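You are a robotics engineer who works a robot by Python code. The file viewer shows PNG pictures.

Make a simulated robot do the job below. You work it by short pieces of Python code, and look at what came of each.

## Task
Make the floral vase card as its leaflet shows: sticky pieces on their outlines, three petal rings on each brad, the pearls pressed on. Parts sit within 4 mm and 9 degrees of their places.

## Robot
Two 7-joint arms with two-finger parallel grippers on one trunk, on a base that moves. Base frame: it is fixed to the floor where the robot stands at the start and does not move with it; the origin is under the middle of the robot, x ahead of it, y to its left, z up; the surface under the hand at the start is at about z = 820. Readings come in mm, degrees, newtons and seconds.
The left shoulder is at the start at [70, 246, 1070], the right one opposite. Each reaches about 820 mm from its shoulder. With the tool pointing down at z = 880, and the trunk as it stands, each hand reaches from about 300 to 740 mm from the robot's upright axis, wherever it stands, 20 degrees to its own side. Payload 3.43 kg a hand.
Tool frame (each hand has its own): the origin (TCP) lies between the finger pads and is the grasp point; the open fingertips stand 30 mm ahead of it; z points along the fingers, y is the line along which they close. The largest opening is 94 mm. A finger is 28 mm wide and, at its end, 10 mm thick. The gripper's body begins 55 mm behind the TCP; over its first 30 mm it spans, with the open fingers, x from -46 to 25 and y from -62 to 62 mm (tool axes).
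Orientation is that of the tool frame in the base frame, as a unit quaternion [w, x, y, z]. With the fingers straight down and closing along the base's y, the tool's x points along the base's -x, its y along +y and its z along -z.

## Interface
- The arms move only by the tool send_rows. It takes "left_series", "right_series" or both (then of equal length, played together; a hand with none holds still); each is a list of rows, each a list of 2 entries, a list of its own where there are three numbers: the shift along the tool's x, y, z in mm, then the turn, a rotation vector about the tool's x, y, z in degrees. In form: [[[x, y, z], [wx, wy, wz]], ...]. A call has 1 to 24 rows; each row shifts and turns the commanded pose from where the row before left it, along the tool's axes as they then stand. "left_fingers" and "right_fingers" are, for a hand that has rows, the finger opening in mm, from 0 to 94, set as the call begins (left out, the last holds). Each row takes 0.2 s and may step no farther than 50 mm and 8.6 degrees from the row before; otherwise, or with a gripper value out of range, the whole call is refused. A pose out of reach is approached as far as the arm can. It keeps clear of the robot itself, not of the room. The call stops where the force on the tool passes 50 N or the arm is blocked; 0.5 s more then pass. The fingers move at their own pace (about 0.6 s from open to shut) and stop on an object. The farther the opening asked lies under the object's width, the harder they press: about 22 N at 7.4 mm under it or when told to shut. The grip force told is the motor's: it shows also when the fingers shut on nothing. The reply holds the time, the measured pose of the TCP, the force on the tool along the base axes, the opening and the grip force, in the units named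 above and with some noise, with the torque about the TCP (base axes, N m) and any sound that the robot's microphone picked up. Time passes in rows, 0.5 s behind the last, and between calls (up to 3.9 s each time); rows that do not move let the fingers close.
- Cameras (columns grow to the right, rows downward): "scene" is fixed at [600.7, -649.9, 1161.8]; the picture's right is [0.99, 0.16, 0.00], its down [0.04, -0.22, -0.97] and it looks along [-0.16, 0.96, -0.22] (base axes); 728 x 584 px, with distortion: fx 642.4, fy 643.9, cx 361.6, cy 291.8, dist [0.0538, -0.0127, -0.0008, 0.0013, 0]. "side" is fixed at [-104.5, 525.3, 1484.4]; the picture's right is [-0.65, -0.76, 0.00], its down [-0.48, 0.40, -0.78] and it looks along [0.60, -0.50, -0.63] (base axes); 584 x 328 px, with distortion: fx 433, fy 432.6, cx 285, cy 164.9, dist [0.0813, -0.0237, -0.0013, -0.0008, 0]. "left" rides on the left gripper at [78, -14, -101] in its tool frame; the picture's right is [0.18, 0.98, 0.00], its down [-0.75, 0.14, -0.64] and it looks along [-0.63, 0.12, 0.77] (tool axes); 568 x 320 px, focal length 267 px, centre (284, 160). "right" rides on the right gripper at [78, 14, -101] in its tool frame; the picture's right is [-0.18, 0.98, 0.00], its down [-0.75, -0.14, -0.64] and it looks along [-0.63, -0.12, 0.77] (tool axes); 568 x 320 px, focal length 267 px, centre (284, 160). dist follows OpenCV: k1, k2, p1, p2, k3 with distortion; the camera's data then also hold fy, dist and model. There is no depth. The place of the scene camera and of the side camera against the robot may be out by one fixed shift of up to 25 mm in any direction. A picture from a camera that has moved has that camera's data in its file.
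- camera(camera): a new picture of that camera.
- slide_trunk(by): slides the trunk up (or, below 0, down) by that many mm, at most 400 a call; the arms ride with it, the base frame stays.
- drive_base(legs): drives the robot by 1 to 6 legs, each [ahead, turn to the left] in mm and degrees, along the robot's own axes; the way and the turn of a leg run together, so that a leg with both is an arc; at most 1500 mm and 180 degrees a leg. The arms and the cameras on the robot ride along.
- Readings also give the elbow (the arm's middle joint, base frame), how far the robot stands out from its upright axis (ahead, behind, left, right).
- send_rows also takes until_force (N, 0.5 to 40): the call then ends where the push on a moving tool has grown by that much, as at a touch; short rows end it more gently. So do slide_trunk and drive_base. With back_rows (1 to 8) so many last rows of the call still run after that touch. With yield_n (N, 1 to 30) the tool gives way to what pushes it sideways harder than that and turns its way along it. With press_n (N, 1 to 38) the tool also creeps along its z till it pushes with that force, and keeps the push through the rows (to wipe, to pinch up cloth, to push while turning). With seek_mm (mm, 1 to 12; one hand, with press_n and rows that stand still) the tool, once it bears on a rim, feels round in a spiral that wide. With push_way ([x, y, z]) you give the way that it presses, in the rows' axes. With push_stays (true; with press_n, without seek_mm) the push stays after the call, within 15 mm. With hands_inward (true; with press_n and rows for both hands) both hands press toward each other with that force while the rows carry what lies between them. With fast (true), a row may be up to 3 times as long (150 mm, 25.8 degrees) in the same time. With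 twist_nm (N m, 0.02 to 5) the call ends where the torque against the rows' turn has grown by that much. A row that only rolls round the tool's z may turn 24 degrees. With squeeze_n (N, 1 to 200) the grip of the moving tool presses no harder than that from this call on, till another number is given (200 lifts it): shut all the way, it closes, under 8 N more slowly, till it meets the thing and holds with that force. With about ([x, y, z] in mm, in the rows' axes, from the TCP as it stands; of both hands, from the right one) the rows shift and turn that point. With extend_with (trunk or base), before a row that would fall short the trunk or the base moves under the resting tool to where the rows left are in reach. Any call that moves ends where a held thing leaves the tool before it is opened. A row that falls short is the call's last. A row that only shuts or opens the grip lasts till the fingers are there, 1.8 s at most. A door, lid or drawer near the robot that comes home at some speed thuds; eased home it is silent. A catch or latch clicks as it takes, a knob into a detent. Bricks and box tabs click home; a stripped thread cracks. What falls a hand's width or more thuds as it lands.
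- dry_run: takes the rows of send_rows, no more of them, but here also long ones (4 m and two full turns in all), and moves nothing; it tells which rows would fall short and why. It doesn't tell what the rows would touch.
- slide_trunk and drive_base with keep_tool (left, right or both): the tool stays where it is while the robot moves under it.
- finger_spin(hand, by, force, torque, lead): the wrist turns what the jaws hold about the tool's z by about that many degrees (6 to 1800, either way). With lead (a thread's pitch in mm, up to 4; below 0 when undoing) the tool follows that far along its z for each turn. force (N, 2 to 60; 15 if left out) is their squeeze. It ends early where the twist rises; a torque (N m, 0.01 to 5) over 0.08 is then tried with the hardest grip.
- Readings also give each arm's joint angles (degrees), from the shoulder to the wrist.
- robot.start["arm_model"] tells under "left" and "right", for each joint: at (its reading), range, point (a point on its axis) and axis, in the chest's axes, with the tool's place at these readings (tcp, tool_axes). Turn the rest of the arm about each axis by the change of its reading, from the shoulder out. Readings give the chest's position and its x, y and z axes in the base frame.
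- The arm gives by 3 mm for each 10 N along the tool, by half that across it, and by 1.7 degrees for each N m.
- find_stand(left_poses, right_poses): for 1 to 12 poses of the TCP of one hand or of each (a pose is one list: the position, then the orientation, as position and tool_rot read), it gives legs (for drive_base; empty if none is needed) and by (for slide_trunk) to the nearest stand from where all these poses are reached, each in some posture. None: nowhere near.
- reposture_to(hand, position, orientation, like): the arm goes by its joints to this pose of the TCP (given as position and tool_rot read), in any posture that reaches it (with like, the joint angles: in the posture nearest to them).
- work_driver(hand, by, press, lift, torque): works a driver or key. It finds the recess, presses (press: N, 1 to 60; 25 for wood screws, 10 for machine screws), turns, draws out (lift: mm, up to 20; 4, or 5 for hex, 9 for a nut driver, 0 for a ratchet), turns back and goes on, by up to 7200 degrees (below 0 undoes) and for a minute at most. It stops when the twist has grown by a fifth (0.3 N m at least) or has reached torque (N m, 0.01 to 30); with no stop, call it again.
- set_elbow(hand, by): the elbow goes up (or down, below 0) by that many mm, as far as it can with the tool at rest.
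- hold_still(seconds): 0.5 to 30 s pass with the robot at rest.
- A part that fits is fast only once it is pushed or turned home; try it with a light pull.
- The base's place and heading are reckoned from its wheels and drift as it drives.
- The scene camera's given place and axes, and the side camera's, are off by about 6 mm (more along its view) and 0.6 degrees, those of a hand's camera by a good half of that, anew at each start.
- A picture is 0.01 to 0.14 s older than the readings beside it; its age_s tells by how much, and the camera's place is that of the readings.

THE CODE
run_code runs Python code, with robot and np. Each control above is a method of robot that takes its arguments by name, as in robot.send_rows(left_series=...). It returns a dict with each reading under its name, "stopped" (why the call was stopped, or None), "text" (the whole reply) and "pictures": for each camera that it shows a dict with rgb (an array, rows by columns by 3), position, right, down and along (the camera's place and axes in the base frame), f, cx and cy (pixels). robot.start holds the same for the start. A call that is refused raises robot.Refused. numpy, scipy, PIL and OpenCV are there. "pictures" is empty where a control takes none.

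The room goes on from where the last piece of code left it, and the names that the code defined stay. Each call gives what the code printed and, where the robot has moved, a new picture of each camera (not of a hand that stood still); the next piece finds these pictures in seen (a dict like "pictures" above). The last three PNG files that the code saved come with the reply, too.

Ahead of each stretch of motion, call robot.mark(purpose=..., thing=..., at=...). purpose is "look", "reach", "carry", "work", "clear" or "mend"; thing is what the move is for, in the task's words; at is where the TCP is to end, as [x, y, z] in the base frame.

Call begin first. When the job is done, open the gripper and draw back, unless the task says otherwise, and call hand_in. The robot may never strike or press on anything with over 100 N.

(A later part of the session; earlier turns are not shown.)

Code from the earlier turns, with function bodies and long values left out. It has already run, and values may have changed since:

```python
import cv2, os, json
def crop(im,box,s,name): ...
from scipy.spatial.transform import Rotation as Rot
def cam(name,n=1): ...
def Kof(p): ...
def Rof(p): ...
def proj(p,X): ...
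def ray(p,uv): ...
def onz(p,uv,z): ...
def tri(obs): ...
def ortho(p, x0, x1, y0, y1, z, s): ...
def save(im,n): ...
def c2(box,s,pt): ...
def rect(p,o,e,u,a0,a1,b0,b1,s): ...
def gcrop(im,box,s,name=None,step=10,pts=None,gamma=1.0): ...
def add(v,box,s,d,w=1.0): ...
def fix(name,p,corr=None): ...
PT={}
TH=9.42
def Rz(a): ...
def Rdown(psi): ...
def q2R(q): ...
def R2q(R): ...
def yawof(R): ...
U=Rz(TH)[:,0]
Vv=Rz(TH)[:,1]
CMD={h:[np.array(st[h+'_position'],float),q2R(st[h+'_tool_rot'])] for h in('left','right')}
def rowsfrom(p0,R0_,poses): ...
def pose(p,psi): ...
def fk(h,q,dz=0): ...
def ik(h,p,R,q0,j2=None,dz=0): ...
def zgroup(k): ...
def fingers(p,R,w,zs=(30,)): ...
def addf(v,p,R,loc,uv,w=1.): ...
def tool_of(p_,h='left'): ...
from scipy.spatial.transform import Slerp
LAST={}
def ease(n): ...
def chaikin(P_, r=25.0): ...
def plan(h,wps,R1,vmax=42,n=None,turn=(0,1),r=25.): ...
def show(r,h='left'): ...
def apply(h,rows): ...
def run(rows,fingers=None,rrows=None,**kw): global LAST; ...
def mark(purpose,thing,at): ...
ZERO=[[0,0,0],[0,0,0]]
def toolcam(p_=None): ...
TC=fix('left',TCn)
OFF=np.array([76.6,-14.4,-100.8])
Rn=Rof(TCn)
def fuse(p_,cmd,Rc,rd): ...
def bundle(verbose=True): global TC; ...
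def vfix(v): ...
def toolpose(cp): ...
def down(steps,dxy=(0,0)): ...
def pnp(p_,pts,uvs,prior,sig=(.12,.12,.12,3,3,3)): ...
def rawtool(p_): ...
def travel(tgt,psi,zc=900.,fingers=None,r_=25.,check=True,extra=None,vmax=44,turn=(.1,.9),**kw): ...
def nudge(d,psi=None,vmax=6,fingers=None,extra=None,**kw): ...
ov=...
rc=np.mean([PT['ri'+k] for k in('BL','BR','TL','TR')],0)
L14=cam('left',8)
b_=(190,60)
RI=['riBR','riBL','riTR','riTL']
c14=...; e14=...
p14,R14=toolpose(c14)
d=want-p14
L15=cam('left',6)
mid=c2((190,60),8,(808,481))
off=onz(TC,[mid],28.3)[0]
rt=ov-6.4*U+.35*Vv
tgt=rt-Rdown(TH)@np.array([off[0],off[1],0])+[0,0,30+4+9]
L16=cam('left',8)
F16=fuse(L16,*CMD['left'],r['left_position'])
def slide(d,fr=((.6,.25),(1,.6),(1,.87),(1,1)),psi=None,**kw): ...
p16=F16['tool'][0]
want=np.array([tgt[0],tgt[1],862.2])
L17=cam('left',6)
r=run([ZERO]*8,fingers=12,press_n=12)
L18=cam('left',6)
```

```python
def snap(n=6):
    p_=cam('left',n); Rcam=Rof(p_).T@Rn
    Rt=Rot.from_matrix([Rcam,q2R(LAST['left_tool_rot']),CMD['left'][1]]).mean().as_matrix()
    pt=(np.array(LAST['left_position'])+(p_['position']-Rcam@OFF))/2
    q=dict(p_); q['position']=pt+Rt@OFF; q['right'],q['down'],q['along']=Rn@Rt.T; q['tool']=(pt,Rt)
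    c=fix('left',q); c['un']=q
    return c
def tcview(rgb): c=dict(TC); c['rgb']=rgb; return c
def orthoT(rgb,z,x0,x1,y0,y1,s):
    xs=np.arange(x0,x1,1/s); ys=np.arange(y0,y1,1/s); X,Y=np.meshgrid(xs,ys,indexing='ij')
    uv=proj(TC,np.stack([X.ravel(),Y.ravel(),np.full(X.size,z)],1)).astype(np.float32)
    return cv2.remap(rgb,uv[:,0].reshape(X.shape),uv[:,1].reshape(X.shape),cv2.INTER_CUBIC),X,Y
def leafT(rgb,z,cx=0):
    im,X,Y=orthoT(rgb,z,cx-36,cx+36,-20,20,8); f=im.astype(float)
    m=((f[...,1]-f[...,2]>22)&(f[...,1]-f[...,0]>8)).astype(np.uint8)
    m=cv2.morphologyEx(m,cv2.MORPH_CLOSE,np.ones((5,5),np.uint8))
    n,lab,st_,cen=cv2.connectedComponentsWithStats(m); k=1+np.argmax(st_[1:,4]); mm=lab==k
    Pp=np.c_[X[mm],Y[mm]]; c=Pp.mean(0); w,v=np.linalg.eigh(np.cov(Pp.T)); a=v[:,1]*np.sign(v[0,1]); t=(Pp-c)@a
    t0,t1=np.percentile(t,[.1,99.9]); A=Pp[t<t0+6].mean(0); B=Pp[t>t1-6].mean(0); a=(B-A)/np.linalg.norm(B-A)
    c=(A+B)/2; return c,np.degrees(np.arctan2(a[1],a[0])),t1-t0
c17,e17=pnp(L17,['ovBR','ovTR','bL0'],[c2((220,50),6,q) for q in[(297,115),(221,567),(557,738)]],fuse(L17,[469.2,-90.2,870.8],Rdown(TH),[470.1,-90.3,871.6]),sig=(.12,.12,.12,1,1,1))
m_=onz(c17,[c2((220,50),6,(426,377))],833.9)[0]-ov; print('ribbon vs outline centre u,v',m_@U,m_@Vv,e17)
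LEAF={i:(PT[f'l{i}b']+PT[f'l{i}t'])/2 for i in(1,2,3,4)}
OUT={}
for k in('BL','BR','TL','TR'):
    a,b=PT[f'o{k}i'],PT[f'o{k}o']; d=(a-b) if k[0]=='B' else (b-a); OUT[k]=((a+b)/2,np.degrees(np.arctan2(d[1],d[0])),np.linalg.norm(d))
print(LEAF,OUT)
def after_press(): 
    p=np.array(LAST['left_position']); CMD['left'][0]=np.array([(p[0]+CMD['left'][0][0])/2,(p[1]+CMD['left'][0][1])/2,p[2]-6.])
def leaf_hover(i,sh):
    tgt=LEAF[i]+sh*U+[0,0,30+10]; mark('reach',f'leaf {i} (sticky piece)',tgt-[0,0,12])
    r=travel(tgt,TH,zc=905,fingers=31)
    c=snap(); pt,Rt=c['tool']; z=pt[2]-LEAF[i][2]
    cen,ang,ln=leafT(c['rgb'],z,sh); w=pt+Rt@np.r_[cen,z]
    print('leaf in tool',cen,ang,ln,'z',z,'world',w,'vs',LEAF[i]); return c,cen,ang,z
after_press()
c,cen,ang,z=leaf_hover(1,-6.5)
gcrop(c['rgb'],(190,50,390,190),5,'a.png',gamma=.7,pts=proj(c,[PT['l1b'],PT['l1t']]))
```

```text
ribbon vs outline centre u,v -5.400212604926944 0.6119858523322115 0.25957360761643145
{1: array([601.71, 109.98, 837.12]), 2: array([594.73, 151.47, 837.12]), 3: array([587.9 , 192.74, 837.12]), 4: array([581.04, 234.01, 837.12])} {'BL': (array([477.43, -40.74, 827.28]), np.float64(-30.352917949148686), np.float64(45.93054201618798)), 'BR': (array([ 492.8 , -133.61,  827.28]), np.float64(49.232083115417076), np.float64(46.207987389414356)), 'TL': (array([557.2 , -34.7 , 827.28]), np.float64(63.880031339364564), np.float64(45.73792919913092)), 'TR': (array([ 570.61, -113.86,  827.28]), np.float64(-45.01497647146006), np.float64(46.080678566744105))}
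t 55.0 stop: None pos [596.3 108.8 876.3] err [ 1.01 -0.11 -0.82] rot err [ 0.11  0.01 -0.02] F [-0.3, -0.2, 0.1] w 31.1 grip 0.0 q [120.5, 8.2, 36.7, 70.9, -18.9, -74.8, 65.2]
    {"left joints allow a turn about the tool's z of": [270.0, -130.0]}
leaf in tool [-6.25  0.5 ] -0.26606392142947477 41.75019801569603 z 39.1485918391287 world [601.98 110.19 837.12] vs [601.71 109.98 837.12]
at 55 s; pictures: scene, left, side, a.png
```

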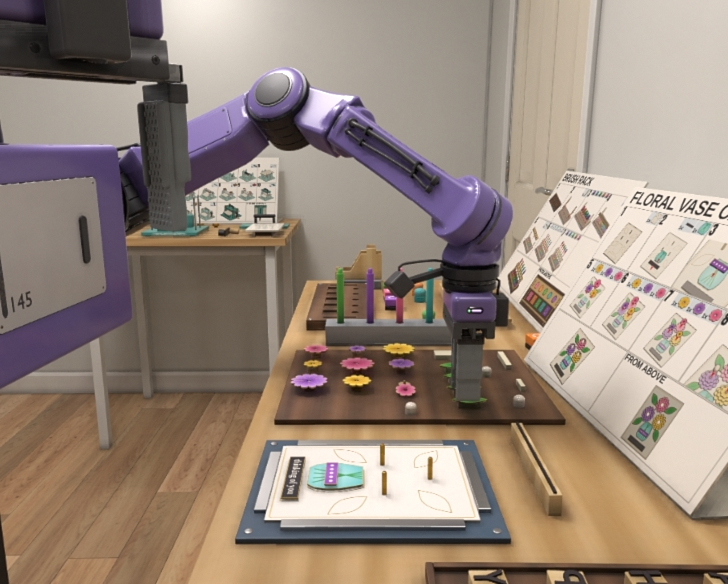

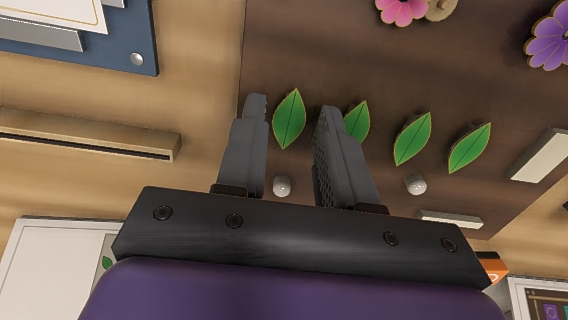

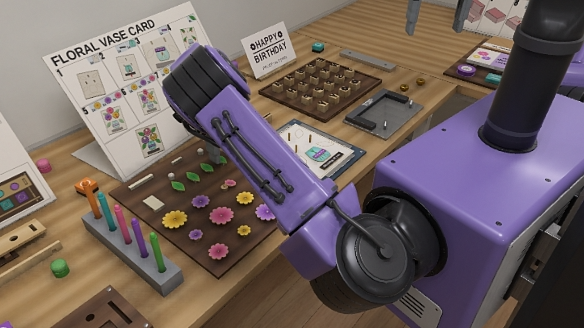

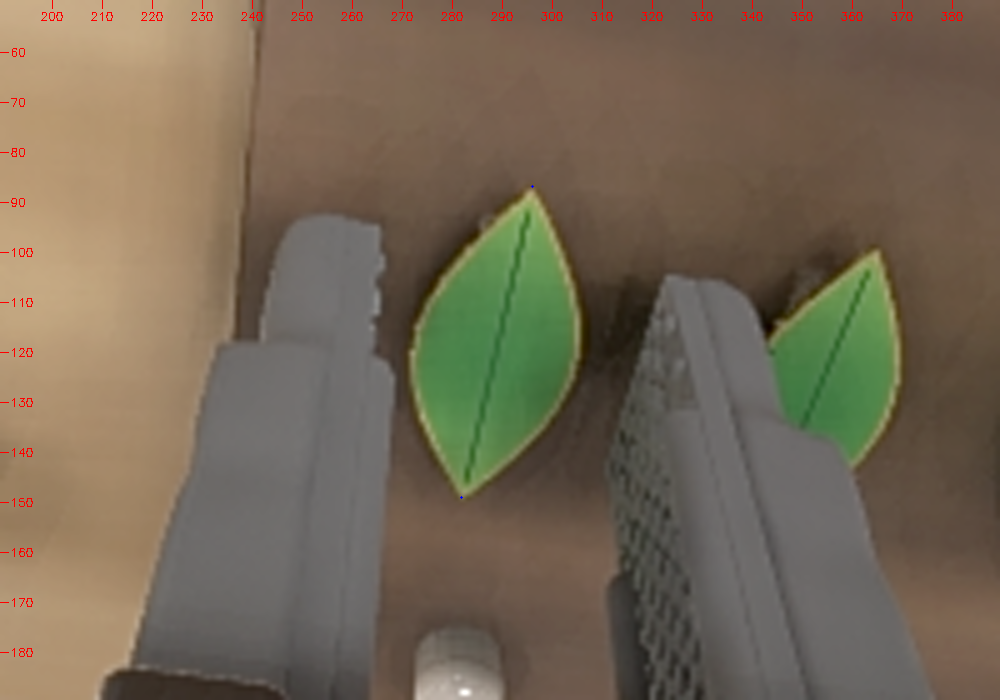

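```python
def leaf_grip(i,c,cen,z,sh):
    pt,Rt=c['tool']; CMD['left'][0]=pt.copy()
    d=Rt@np.array([cen[0]-sh,cen[1],0]); d[2]=-(z-27.6)
    r=slide(d); r=run([ZERO],fingers=14)
    c=snap(); zz=c['tool'][0][2]-LEAF[i][2]
    cen,ang,ln=leafT(c['rgb'],zz,sh); print('held',cen,ang,ln,zz)
    return c,cen,ang,zz
def leaf_carry(i,k,cen,ang,zz):
    o,a,_=OUT[k]; psi=a+ang   # tool z points down: a turn of +ang in the tool is -ang in the base
    tgt=o-Rdown(psi)@np.r_[cen,0]; tgt[2]=869.
    mark('carry',f'leaf {i} (sticky piece)',[tgt[0],tgt[1],859])
    r=travel(tgt,psi,zc=905)
    if r is None: return None
    c=snap(); cen2,ang2,ln=leafT(c['rgb'],zz,cen[0]); print('held now',cen2,ang2,ln)
    pt,Rt=c['tool']; w=pt+Rt@np.r_[cen2,zz]; print('leaf minus outline',(w-o)[:2],'angle',yawof(Rt)-ang2-a)
    gcrop(c['rgb'],(170,40,410,200),5,'a.png',gamma=.8,pts=proj(c,[PT[q] for q in PT if q[0] in'oc' or q[:2] in('bL','bR','bT')]))
    return c,w-o,cen2
c,cen,ang,zz=leaf_grip(1,c,cen,z,-6.5)
if LAST['left_gripper_width']>17: res=leaf_carry(1,'BL',cen,ang,zz)
```

```text
t 56.2 stop: None pos [594.1 109.  866.3] err [-1.45 -0.09  1.58] rot err [ 0.12 -0.1  -0.24] F [0.6, 0.3, 0.4] w 31.1 grip 0.1 q [119.7, 8.1, 36.1, 71.4, -19.8, -73.0, 64.7]
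    {"left joints allow a turn about the tool's z of": [270.0, -130.0]}
t 56.9 stop: None pos [594.2 109.  866.2] err [-1.35 -0.09  1.48] rot err [ 0.01 -0.11 -0.13] F [0.6, 0.1, 0.5] w 19.9 grip 17.2 q [119.7, 8.0, 36.1, 71.3, -19.8, -73.0, 64.7]
    {'left_mean force': [0.01, 0.05, -0.26], 'right_mean force': [0.17, -0.44, -0.12], "left joints allow a turn about the tool's z of": [270.0, -130.0]}
held [-7.82  0.36] -1.5414976645074583 41.97720089781858 28.474665901621506
t 59.0 stop: None pos [469.7 -36.8 870.9] err [-0.9   0.12  1.9 ] rot err [-0.22  0.06 -0.04] F [-0.7, 0.0, -0.8] w 19.9 grip 17.4 q [123.7, -0.2, 50.8, 88.3, -29.1, -69.6, 51.3]
    {"left joints allow a turn about the tool's z of": [270.0, -100.0]}
held now [-7.97  0.36] -1.2918490224143313 42.1636268830113
leaf minus outline [-0.56  0.31] angle -0.2885440078702537
at 59 s; pictures: scene, left, side, a.png
```

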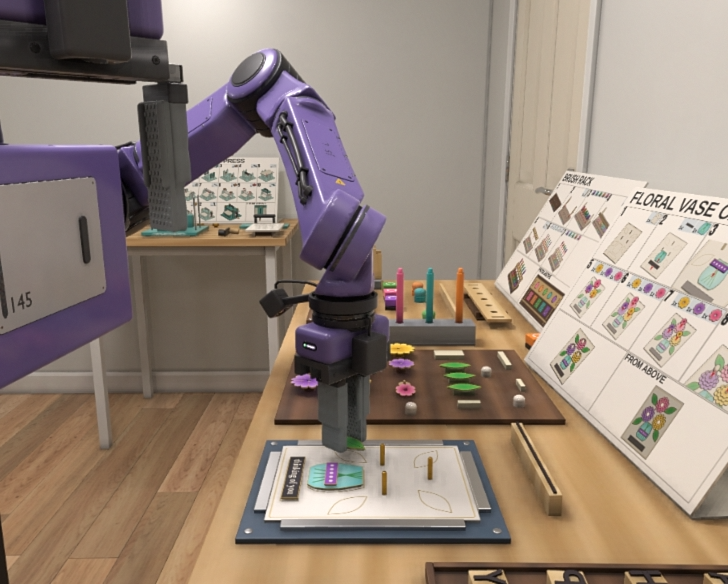

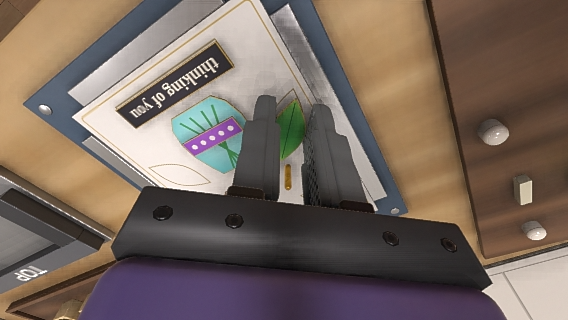

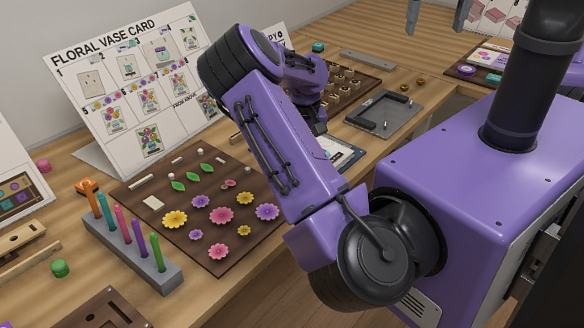

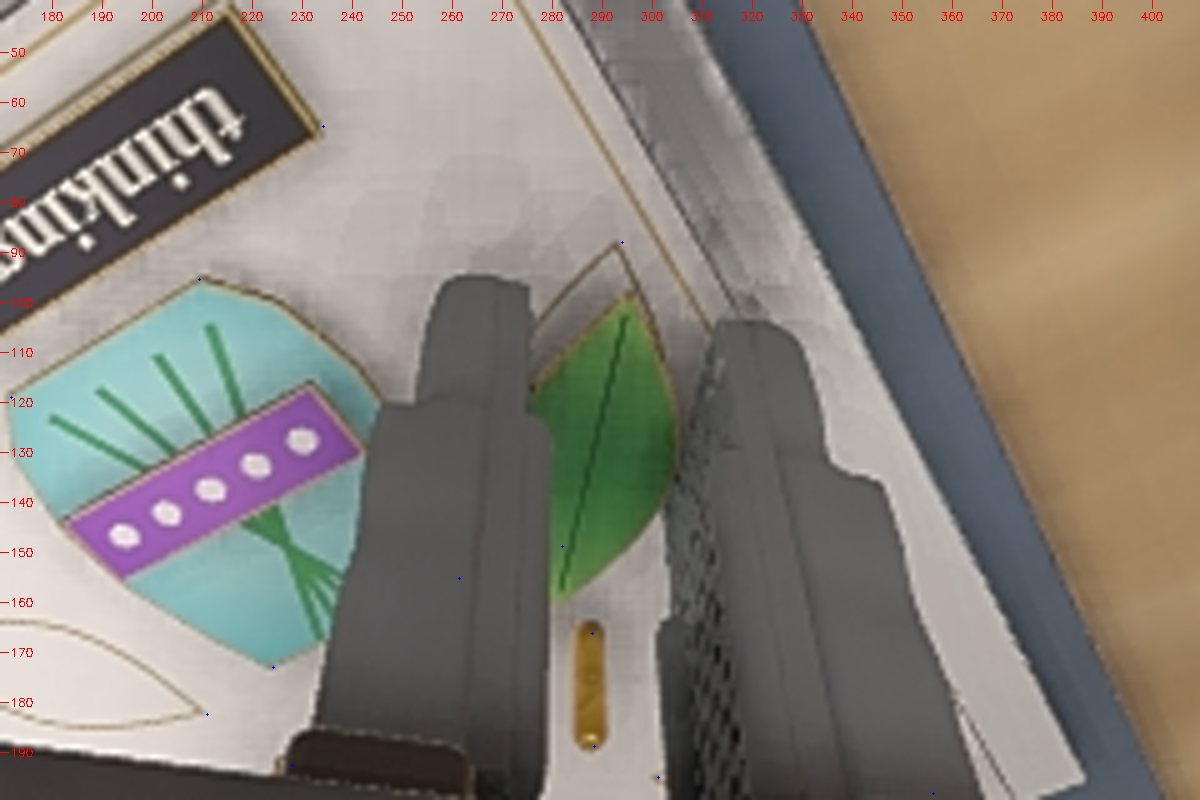

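```python
def leaf_set(i,res,zset=859.3):
    c,err,cen2=res; pt,Rt=c['tool']; CMD['left'][0]=pt.copy()
    d=np.array([-err[0],-err[1],zset-pt[2]])
    mark('carry',f'leaf {i} (sticky piece)',pt+d)
    r=slide(d)
    sh=CMD['left'][1]@np.r_[cen2,0]
    mark('work',f'leaf {i} (sticky piece)',pt+d+sh+[0,0,1.8])
    r=run([ZERO]+down([-4,-4.5]),fingers=25)
    c=snap(); zz=c['tool'][0][2]-830.2; cen,ang,ln=leafT(c['rgb'],zz,cen2[0]); pt,Rt=c['tool']
    w=pt+Rt@np.r_[cen,zz]; k=min(OUT,key=lambda k:np.linalg.norm(OUT[k][0]-w)); e_=(w-OUT[k][0])[:2]; ea=yawof(Rt)-ang-OUT[k][1]
    print('lies at',k,e_,'angle',ea)
    gcrop(c['rgb'],(220,60,360,180),6,'a.png',gamma=.8)
    if np.linalg.norm(e_)>2.5 or abs(ea)>5: print('NOT PRESSED'); return False
    sh=Rt@np.r_[cen,0]
    r=run(down([0],sh[:2])+[ZERO]*7,fingers=3,press_n=12)
    after_press(); return True
ok=leaf_set(1,res)
```

```text
t 60.2 stop: None pos [470.2 -36.8 860.5] err [-0.28 -0.02  1.2 ] rot err [-0.11  0.03 -0.04] F [0.6, -0.3, 5.1] w 19.9 grip 17.8 q [122.8, -0.9, 50.0, 87.9, -30.0, -68.3, 51.1]
    {"left joints allow a turn about the tool's z of": [260.0, -100.0]}
t 61.7 stop: None pos [470.9 -38.3 868.7] err [ 0.42 -1.52  0.9 ] rot err [-0.08  0.14 -0.04] F [0.1, -0.6, 0.8] w 25.0 grip 0.1 q [123.6, -0.7, 50.3, 88.0, -29.0, -69.1, 51.1]
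    {"left joints allow a turn about the tool's z of": [270.0, -90.0]}
lies at BL [-0.43 -0.53] angle -1.4236005856113252
t 63.4 stop: None pos [476.3 -41.2 862. ] err [-0.37 -0.83 -5.8 ] rot err [ 0.    0.   -0.04] F [-0.5, 1.1, 11.7] w 3.8 grip 0.1 q [122.3, -2.0, 49.8, 85.7, -28.9, -69.0, 50.3]
    {'left_mean force': [-0.16, 0.83, 8.22], 'right_mean force': [0.09, -0.01, 0.11], "left joints allow a turn about the tool's z of": [260.0, -90.0]}
at 63 s; pictures: scene, left, side, a.png
```

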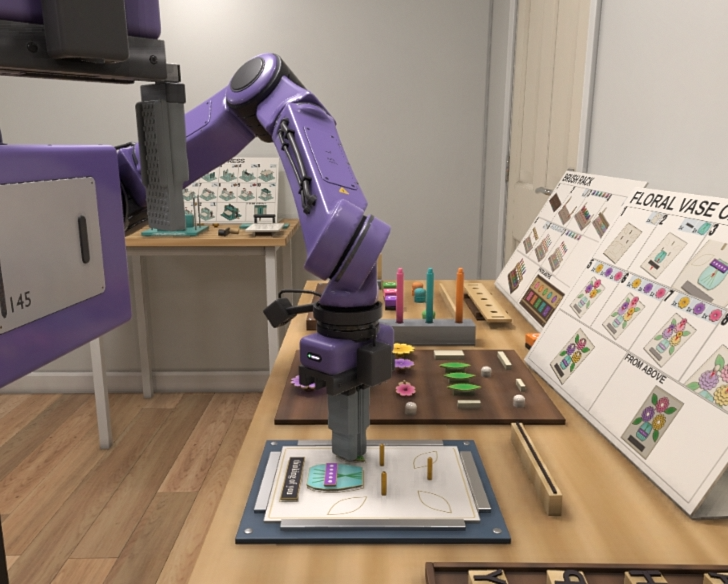

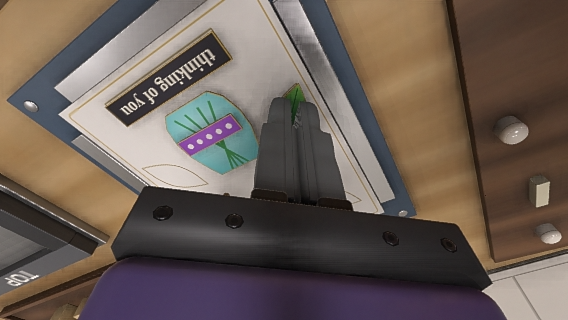

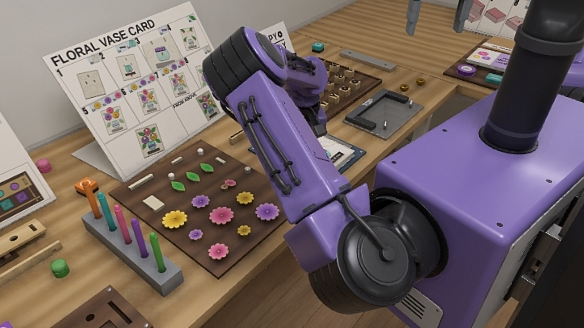

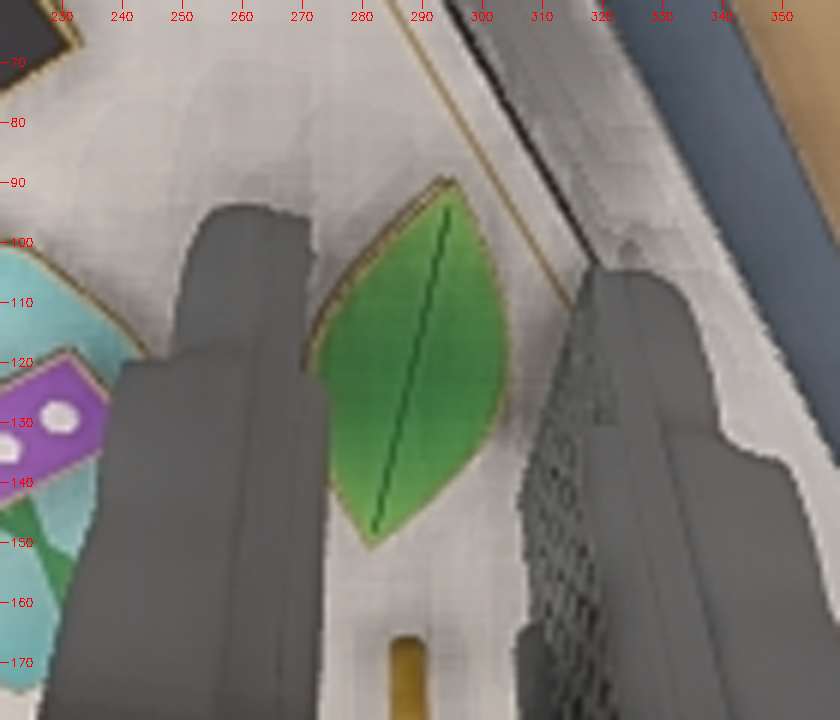

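```python
c,cen,ang,z=leaf_hover(2,-6.5)
assert abs(cen[1])<4 and abs(cen[0]+6.5)<5 and abs(ang)<6
o,a,_=OUT['BR']; tg=o-Rdown(a)@np.array([-7,0,0]); tg[2]=859
p0=CMD['left'][0]
print(robot.dry_run(left_series=rowsfrom(*CMD['left'],[(p0+[0,0,28],Rdown(TH)),(tg+[0,0,46],Rdown(a)),(tg,Rdown(a))]))['text'])
```

```text
t 65.5 stop: None pos [586.3 150.6 877.7] err [-2.02  0.2   0.58] rot err [-0.12  0.1  -0.02] F [-0.2, -0.6, 0.5] w 30.6 grip 0.0 q [124.3, 13.7, 33.5, 77.2, -20.0, -72.3, 61.7]
    {"left joints allow a turn about the tool's z of": [260.0, -140.0]}
leaf in tool [-8.23 -1.45] 0.05206920515824678 41.939713910280084 z 40.79905327310155 world [594.86 150.85 837.11] vs [594.73 151.47 837.12]
every row is in reach
at 66 s; pictures: scene, left, side
```

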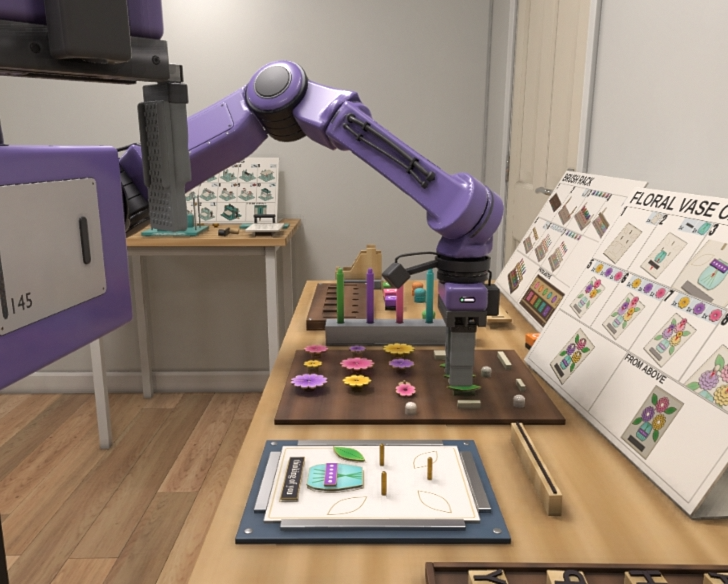

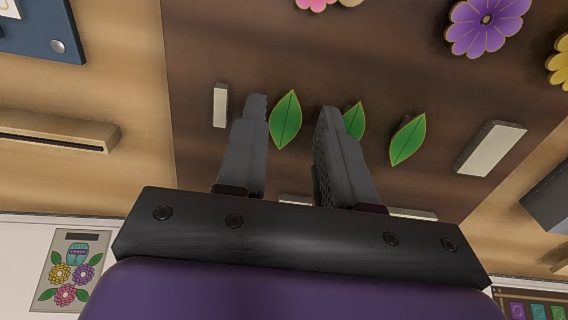

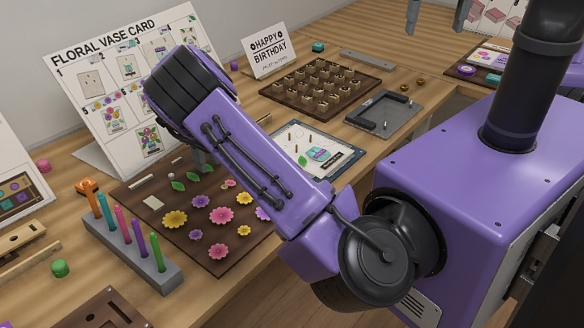

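```python
LF=cam('left',16)
c,cen,ang,zz=leaf_grip(2,c,cen,z,-6.5)
if LAST['left_gripper_width']>17: res=leaf_carry(2,'BR',cen,ang,zz)
gcrop(LF['rgb'],(20,220,120,320),10,'b.png')
```

```text
t 66.7 stop: None pos [590.6 147.8 865.2] err [ 2.1  -2.04  0.48] rot err [-0.12  0.1  -0.13] F [-0.2, 0.3, -0.2] w 30.6 grip 0.0 q [121.9, 13.5, 34.3, 75.9, -21.8, -71.5, 62.0]
    {"left joints allow a turn about the tool's z of": [260.0, -140.0]}
t 67.5 stop: None pos [590.8 147.5 865.1] err [ 2.3  -2.34  0.38] rot err [-0.12  0.1  -0.13] F [1.0, -0.3, 0.0] w 19.8 grip 17.1 q [121.8, 13.4, 34.3, 75.8, -21.8, -71.5, 62.0]
    {'left_mean force': [0.08, 0.44, -0.03], 'right_mean force': [0.08, -0.03, 0.03], "left joints allow a turn about the tool's z of": [260.0, -140.0]}
held [-5.16  0.2 ] -1.0115912900561996 41.80224399103177 27.271940231469557
t 70.2 stop: None pos [ 489.2 -138.7  870.8] err [-0.31 -1.11  1.8 ] rot err [-0.1  -0.05 -0.06] F [0.1, 0.2, -0.6] w 19.8 grip 17.1 q [116.9, -20.3, 49.5, 60.5, -16.7, -78.5, 130.1]
    {"left joints allow a turn about the tool's z of": [330.0, 0.0]}
held now [-5.29  0.23] -0.8164637045613983 42.05621072090116
leaf minus outline [ 0.29 -1.74] angle -0.2123823351016938
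at 70 s; pictures: scene, left, side, a.png, b.png
```

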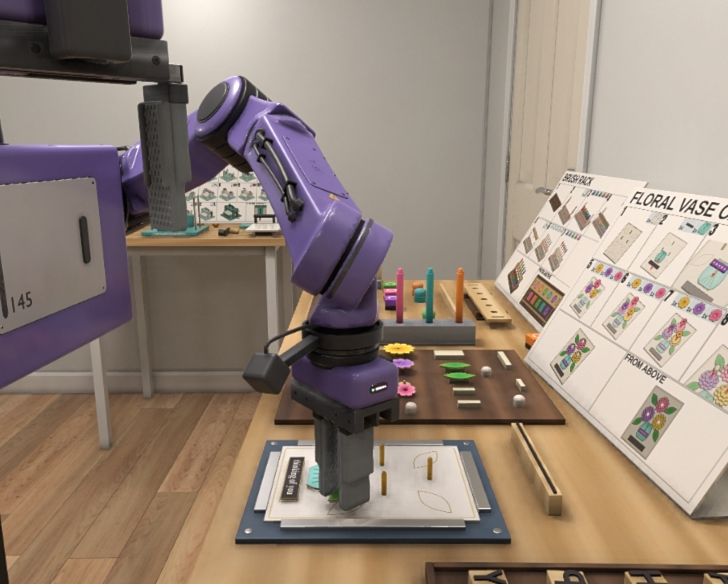

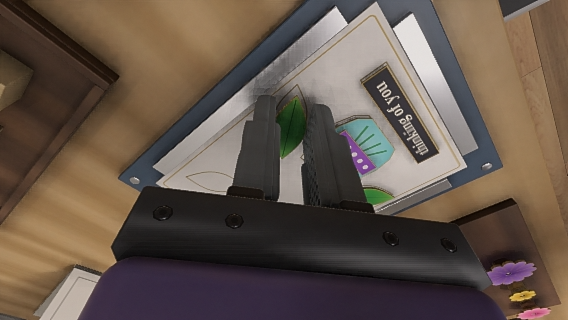

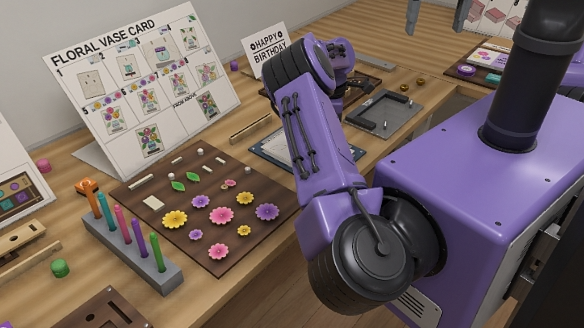

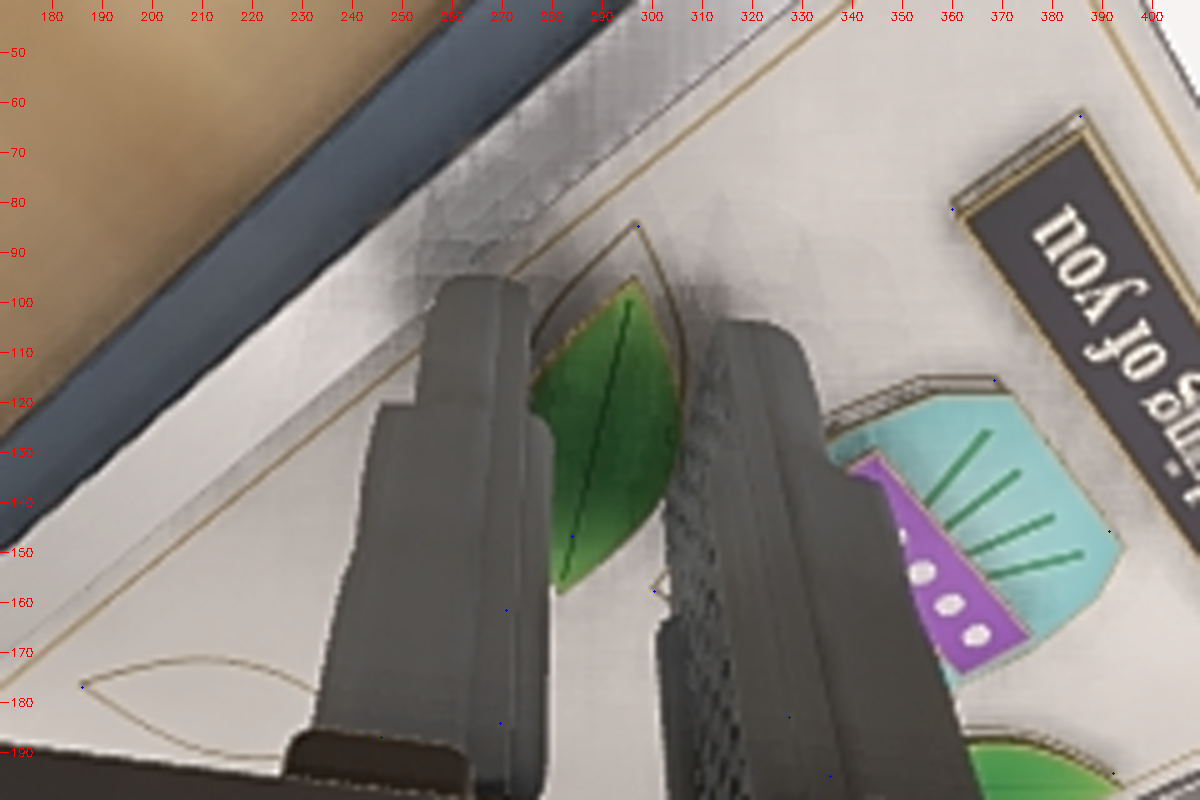

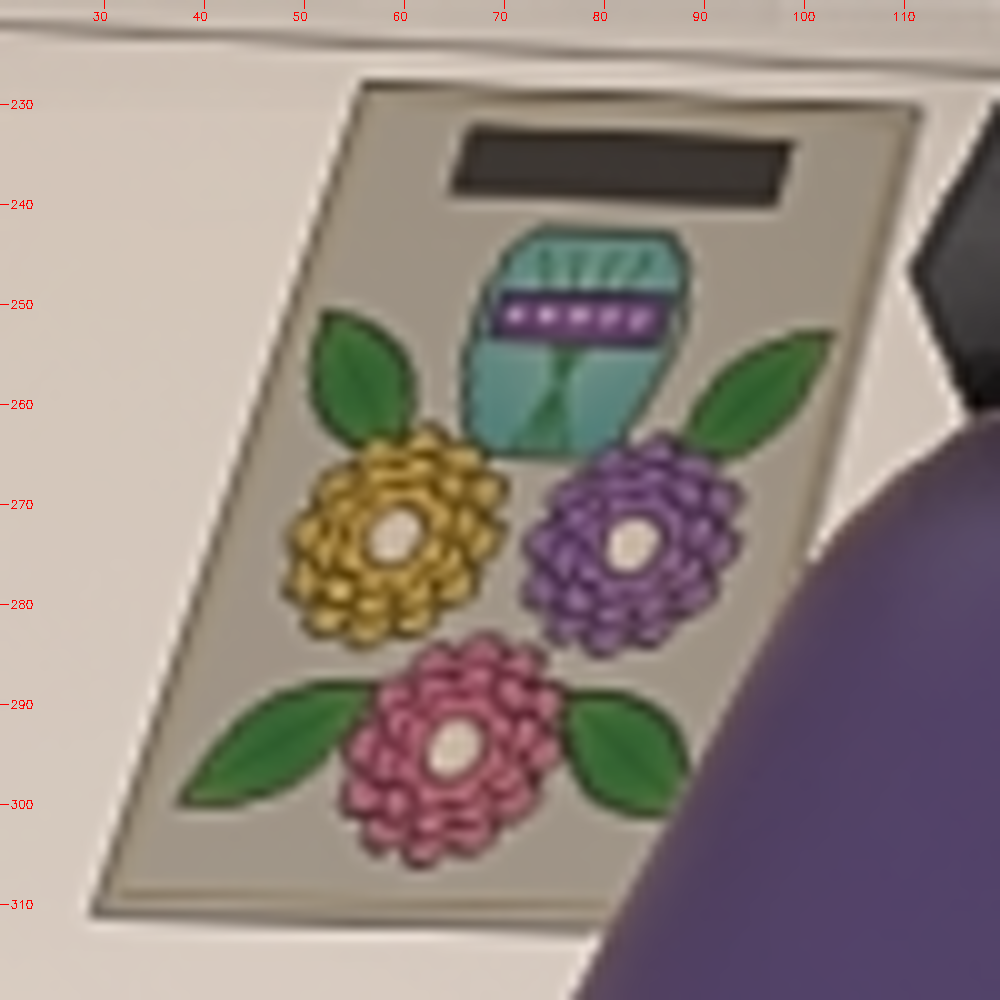

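```python
c_,err,cen2=res
ok=leaf_set(2,(c_,err*.6,cen2),zset=859.8)
src=np.float32([c2((20,220),10,q) for q in[(362,83),(922,108),(90,917),(468,127),(795,141)]])
# card corners BR, BL, TR and the three pearls, in card mm (u up, v left)
ip=np.float32([c2((20,220),10,q) for q in[(362,83),(922,108),(90,917),(398,536),(633,544),(455,746),(468,127),(795,141)]])
cc=(PT['cBL']+PT['cBR']+PT['cTL']+PT['cTR'])/4
def uv_(p): return np.array([(p-cc)@U,(p-cc)@Vv])
print({k:uv_(PT[k]) for k in('cBR','cBL','cTR','bR0','bL0','bT0','obBR','obBL')})
cp_=np.array([uv_(PT[k]) for k in('cBR','cBL','cTR','bR0','bL0','bT0','obBR','obBL')])
s_=9; dst=np.float32(np.c_[(75-cp_[:,1])*s_,(100-cp_[:,0])*s_]); H,_=cv2.findHomography(ip,dst)
LFR=cv2.warpPerspective(LF['rgb'],H,(150*s_,200*s_),flags=cv2.INTER_CUBIC); save(np.ascontiguousarray(LFR[80:1150,150:1200]),'b.png')
```

```text
t 71.3 stop: None pos [ 489.6 -138.7  859.8] err [ 0.06 -0.32  0.  ] rot err [-0.1  -0.05 -0.06] F [0.5, 0.1, 3.5] w 19.8 grip 17.3 q [114.4, -19.1, 51.6, 60.4, -20.8, -78.9, 131.6]
    {"left joints allow a turn about the tool's z of": [330.0, -20.0]}
t 72.6 stop: None pos [ 490.7 -139.3  867.4] err [ 1.16 -0.92 -0.9 ] rot err [ 0.21  0.09 -0.06] F [-0.8, 0.3, 0.3] w 25.1 grip 0.1 q [115.0, -19.5, 51.7, 59.7, -19.7, -80.2, 131.9]
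    {"left joints allow a turn about the tool's z of": [330.0, -20.0]}
lies at BR [0.98 0.41] angle -1.2593885364902562
t 74.3 stop: None pos [ 493.6 -132.6  861.9] err [ 1.33 -0.23 -6.4 ] rot err [ 0.09 -0.21 -0.06] F [-0.6, 0.7, 11.7] w 4.1 grip 0.1 q [114.9, -18.8, 50.9, 60.7, -20.1, -78.9, 131.0]
    {'left_mean force': [-0.21, 0.47, 8.1], 'right_mean force': [0.23, 0.26, 0.1], "left joints allow a turn about the tool's z of": [330.0, -20.0]}
{'cBR': array([-94.98, -70.13]), 'cBL': array([-95.13,  70.13]), 'cTR': array([ 95.08, -70.2 ]), 'bR0': array([ 11.87, -28.05]), 'bL0': array([11.88, 27.9 ]), 'bT0': array([57.91, -0.17]), 'obBR': array([-85.05, -39.96]), 'obBL': array([-85.08,  39.82])}
at 74 s; pictures: scene, left, side, a.png, b.png
```

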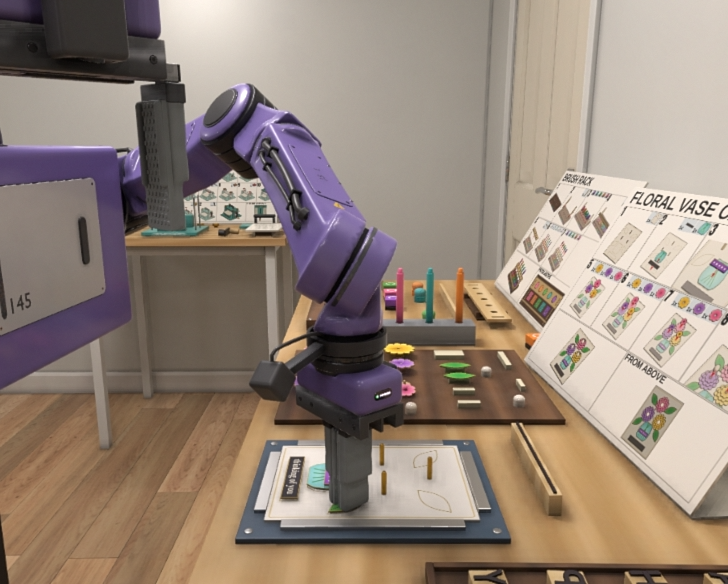

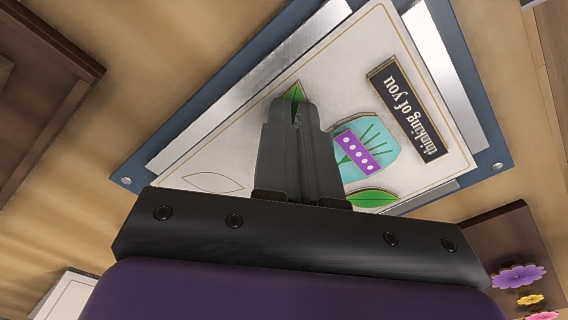

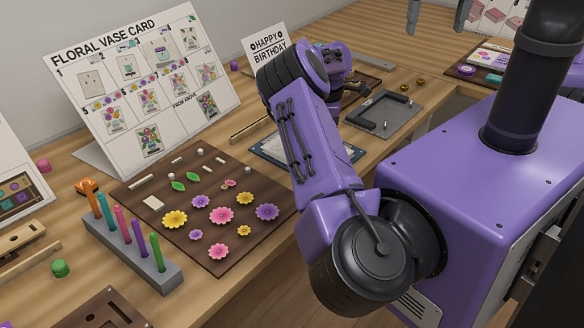

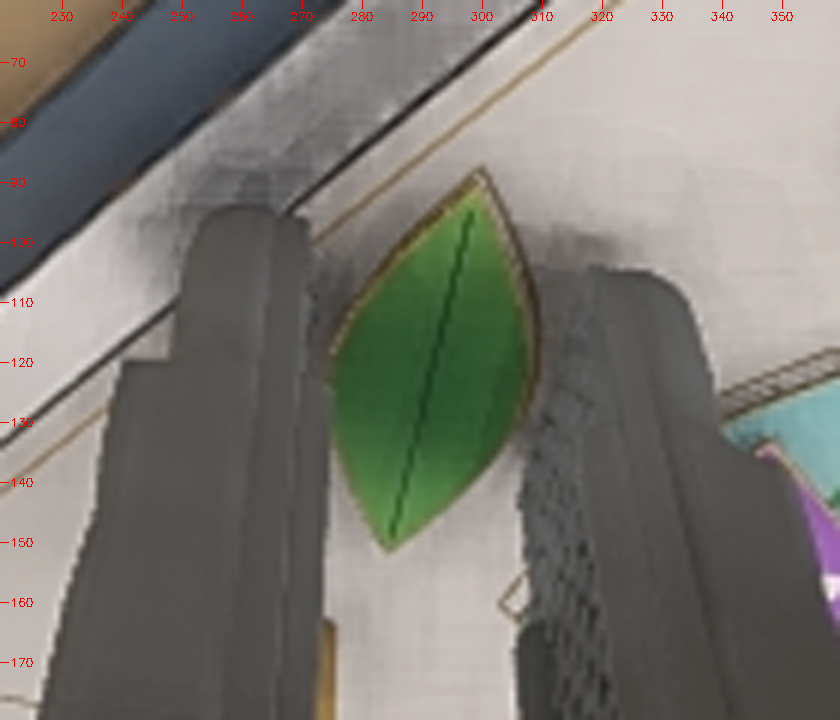

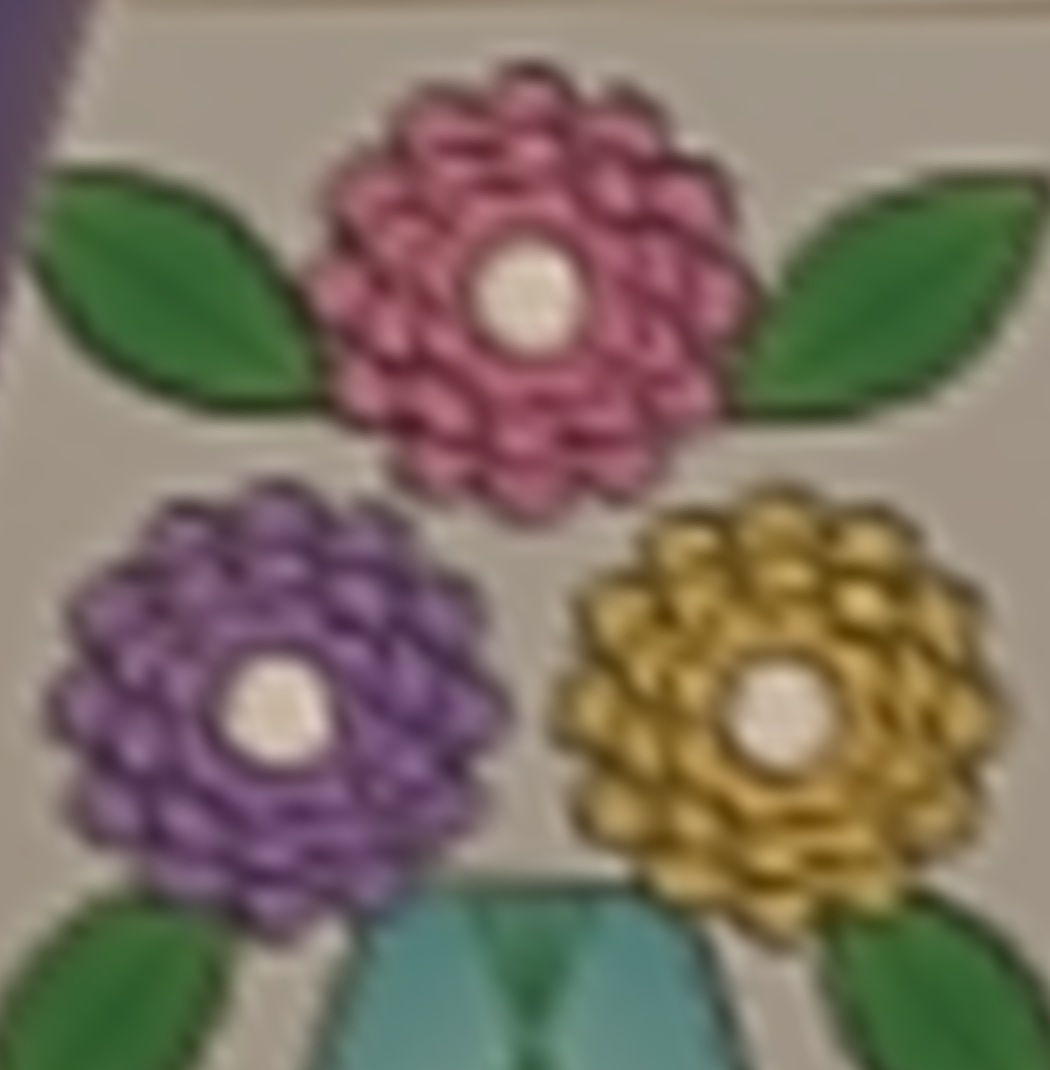

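```python
g=cv2.cvtColor(LFR,cv2.COLOR_RGB2GRAY).astype(np.float32)
th_=np.radians(np.arange(0,360,2.))
for k in('bR0','bL0','bT0'):
    cu,cv_=uv_(PT[k]); out=[]
    for n,rs in((8,(9,10,11)),(8,(12.5,13,13.5)),(10,(14.5,15.5,16)),(12,(21,22,23))):
        acc=0
        for r_ in rs:
            uu=cu+r_*np.cos(th_); vv=cv_+r_*np.sin(th_)
            val=cv2.remap(g,np.float32((75-vv)*9)[None],np.float32((100-uu)*9)[None],cv2.INTER_LINEAR)[0]
            acc+=np.mean(val*np.exp(1j*n*th_))
        out.append((n,rs[1],round(abs(acc)/3,1),round(np.degrees(np.angle(acc))/n,1)))
    print(k,np.array(out).tolist())
c,cen,ang,z=leaf_hover(3,0)
assert abs(cen[1])<4 and abs(cen[0])<5 and abs(ang)<6
def leaf_grip(i,c,cen,z,sh):
    pt,Rt=c['tool']; CMD['left'][0]=CMD['left'][0]+(pt-CMD['left'][0])*[.5,.5,.9]
    w=pt+Rt@np.array([cen[0]-sh,cen[1],0]); w[2]=pt[2]-(z-27.6)
    r=slide(w-CMD['left'][0]); r=run([ZERO],fingers=14)
    c=snap(); zz=c['tool'][0][2]-LEAF[i][2]
    cen,ang,ln=leafT(c['rgb'],zz,sh); print('held',cen,ang,ln,zz)
    return c,cen,ang,zz
c,cen,ang,zz=leaf_grip(3,c,cen,z,0)
if LAST['left_gripper_width']>17: res=leaf_carry(3,'TL',cen,ang,zz)
```

```text
bR0 [[8.0, 10.0, 8.0, -16.5], [8.0, 13.0, 1.1, 12.2], [10.0, 15.5, 14.3, -2.9], [12.0, 22.0, 13.4, -0.5]]
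bL0 [[8.0, 10.0, 4.1, -12.8], [8.0, 13.0, 1.3, -20.8], [10.0, 15.5, 8.9, -3.4], [12.0, 22.0, 6.6, -0.1]]
bT0 [[8.0, 10.0, 5.8, -16.6], [8.0, 13.0, 0.7, -18.1], [10.0, 15.5, 12.0, -3.3], [12.0, 22.0, 9.6, -1.0]]
t 77.2 stop: None pos [588.2 190.7 877.2] err [ 0.3  -2.04  0.08] rot err [ 0.12 -0.1  -0.02] F [0.7, 0.5, -0.2] w 30.8 grip 0.0 q [115.3, 28.6, 51.1, 78.7, -37.6, -84.2, 71.4]
    {"left joints allow a turn about the tool's z of": [260.0, -150.0]}
leaf in tool [-0.88  2.8 ] 0.11278904388926357 41.99868990961818 z 40.447510166587335 world [588.83 192.87 837.13] vs [587.9  192.74 837.12]
t 78.4 stop: None pos [589.8 193.1 864.9] err [1.   0.32 0.18] rot err [ 0.12 -0.1  -0.02] F [0.0, 0.5, 0.0] w 30.8 grip 0.0 q [114.1, 28.6, 50.5, 78.5, -38.7, -82.4, 70.5]
    {"left joints allow a turn about the tool's z of": [260.0, -150.0]}
t 79.2 stop: None pos [589.5 193.4 864.7] err [ 0.7   0.62 -0.02] rot err [ 0.25 -0.21  0.1 ] F [0.9, 0.9, 0.5] w 19.9 grip 16.9 q [114.2, 28.6, 50.4, 78.7, -38.8, -82.3, 70.6]
    {'left_mean force': [0.77, 0.63, 0.62], 'right_mean force': [0.07, -0.28, -0.32], "left joints allow a turn about the tool's z of": [260.0, -150.0]}
held [-0.11  0.18] -0.4798994977781879 42.05541996644588 27.763962028501396
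t 81.9 stop: None pos [557.6 -37.5 869. ] err [ 0.29 -2.63  0.  ] rot err [-0.16  0.04 -0.06] F [0.6, 0.2, -0.8] w 19.9 grip 17.0 q [115.6, -7.3, 45.6, 63.2, -19.3, -78.1, 134.4]
    {"left joints allow a turn about the tool's z of": [340.0, -50.0]}
held now [-0.07  0.2 ] -0.3677315576024917 42.093008452148474
leaf minus outline [ 0.35 -2.24] angle -0.15183206816963946
at 82 s; pictures: scene, left, side, a.png
```

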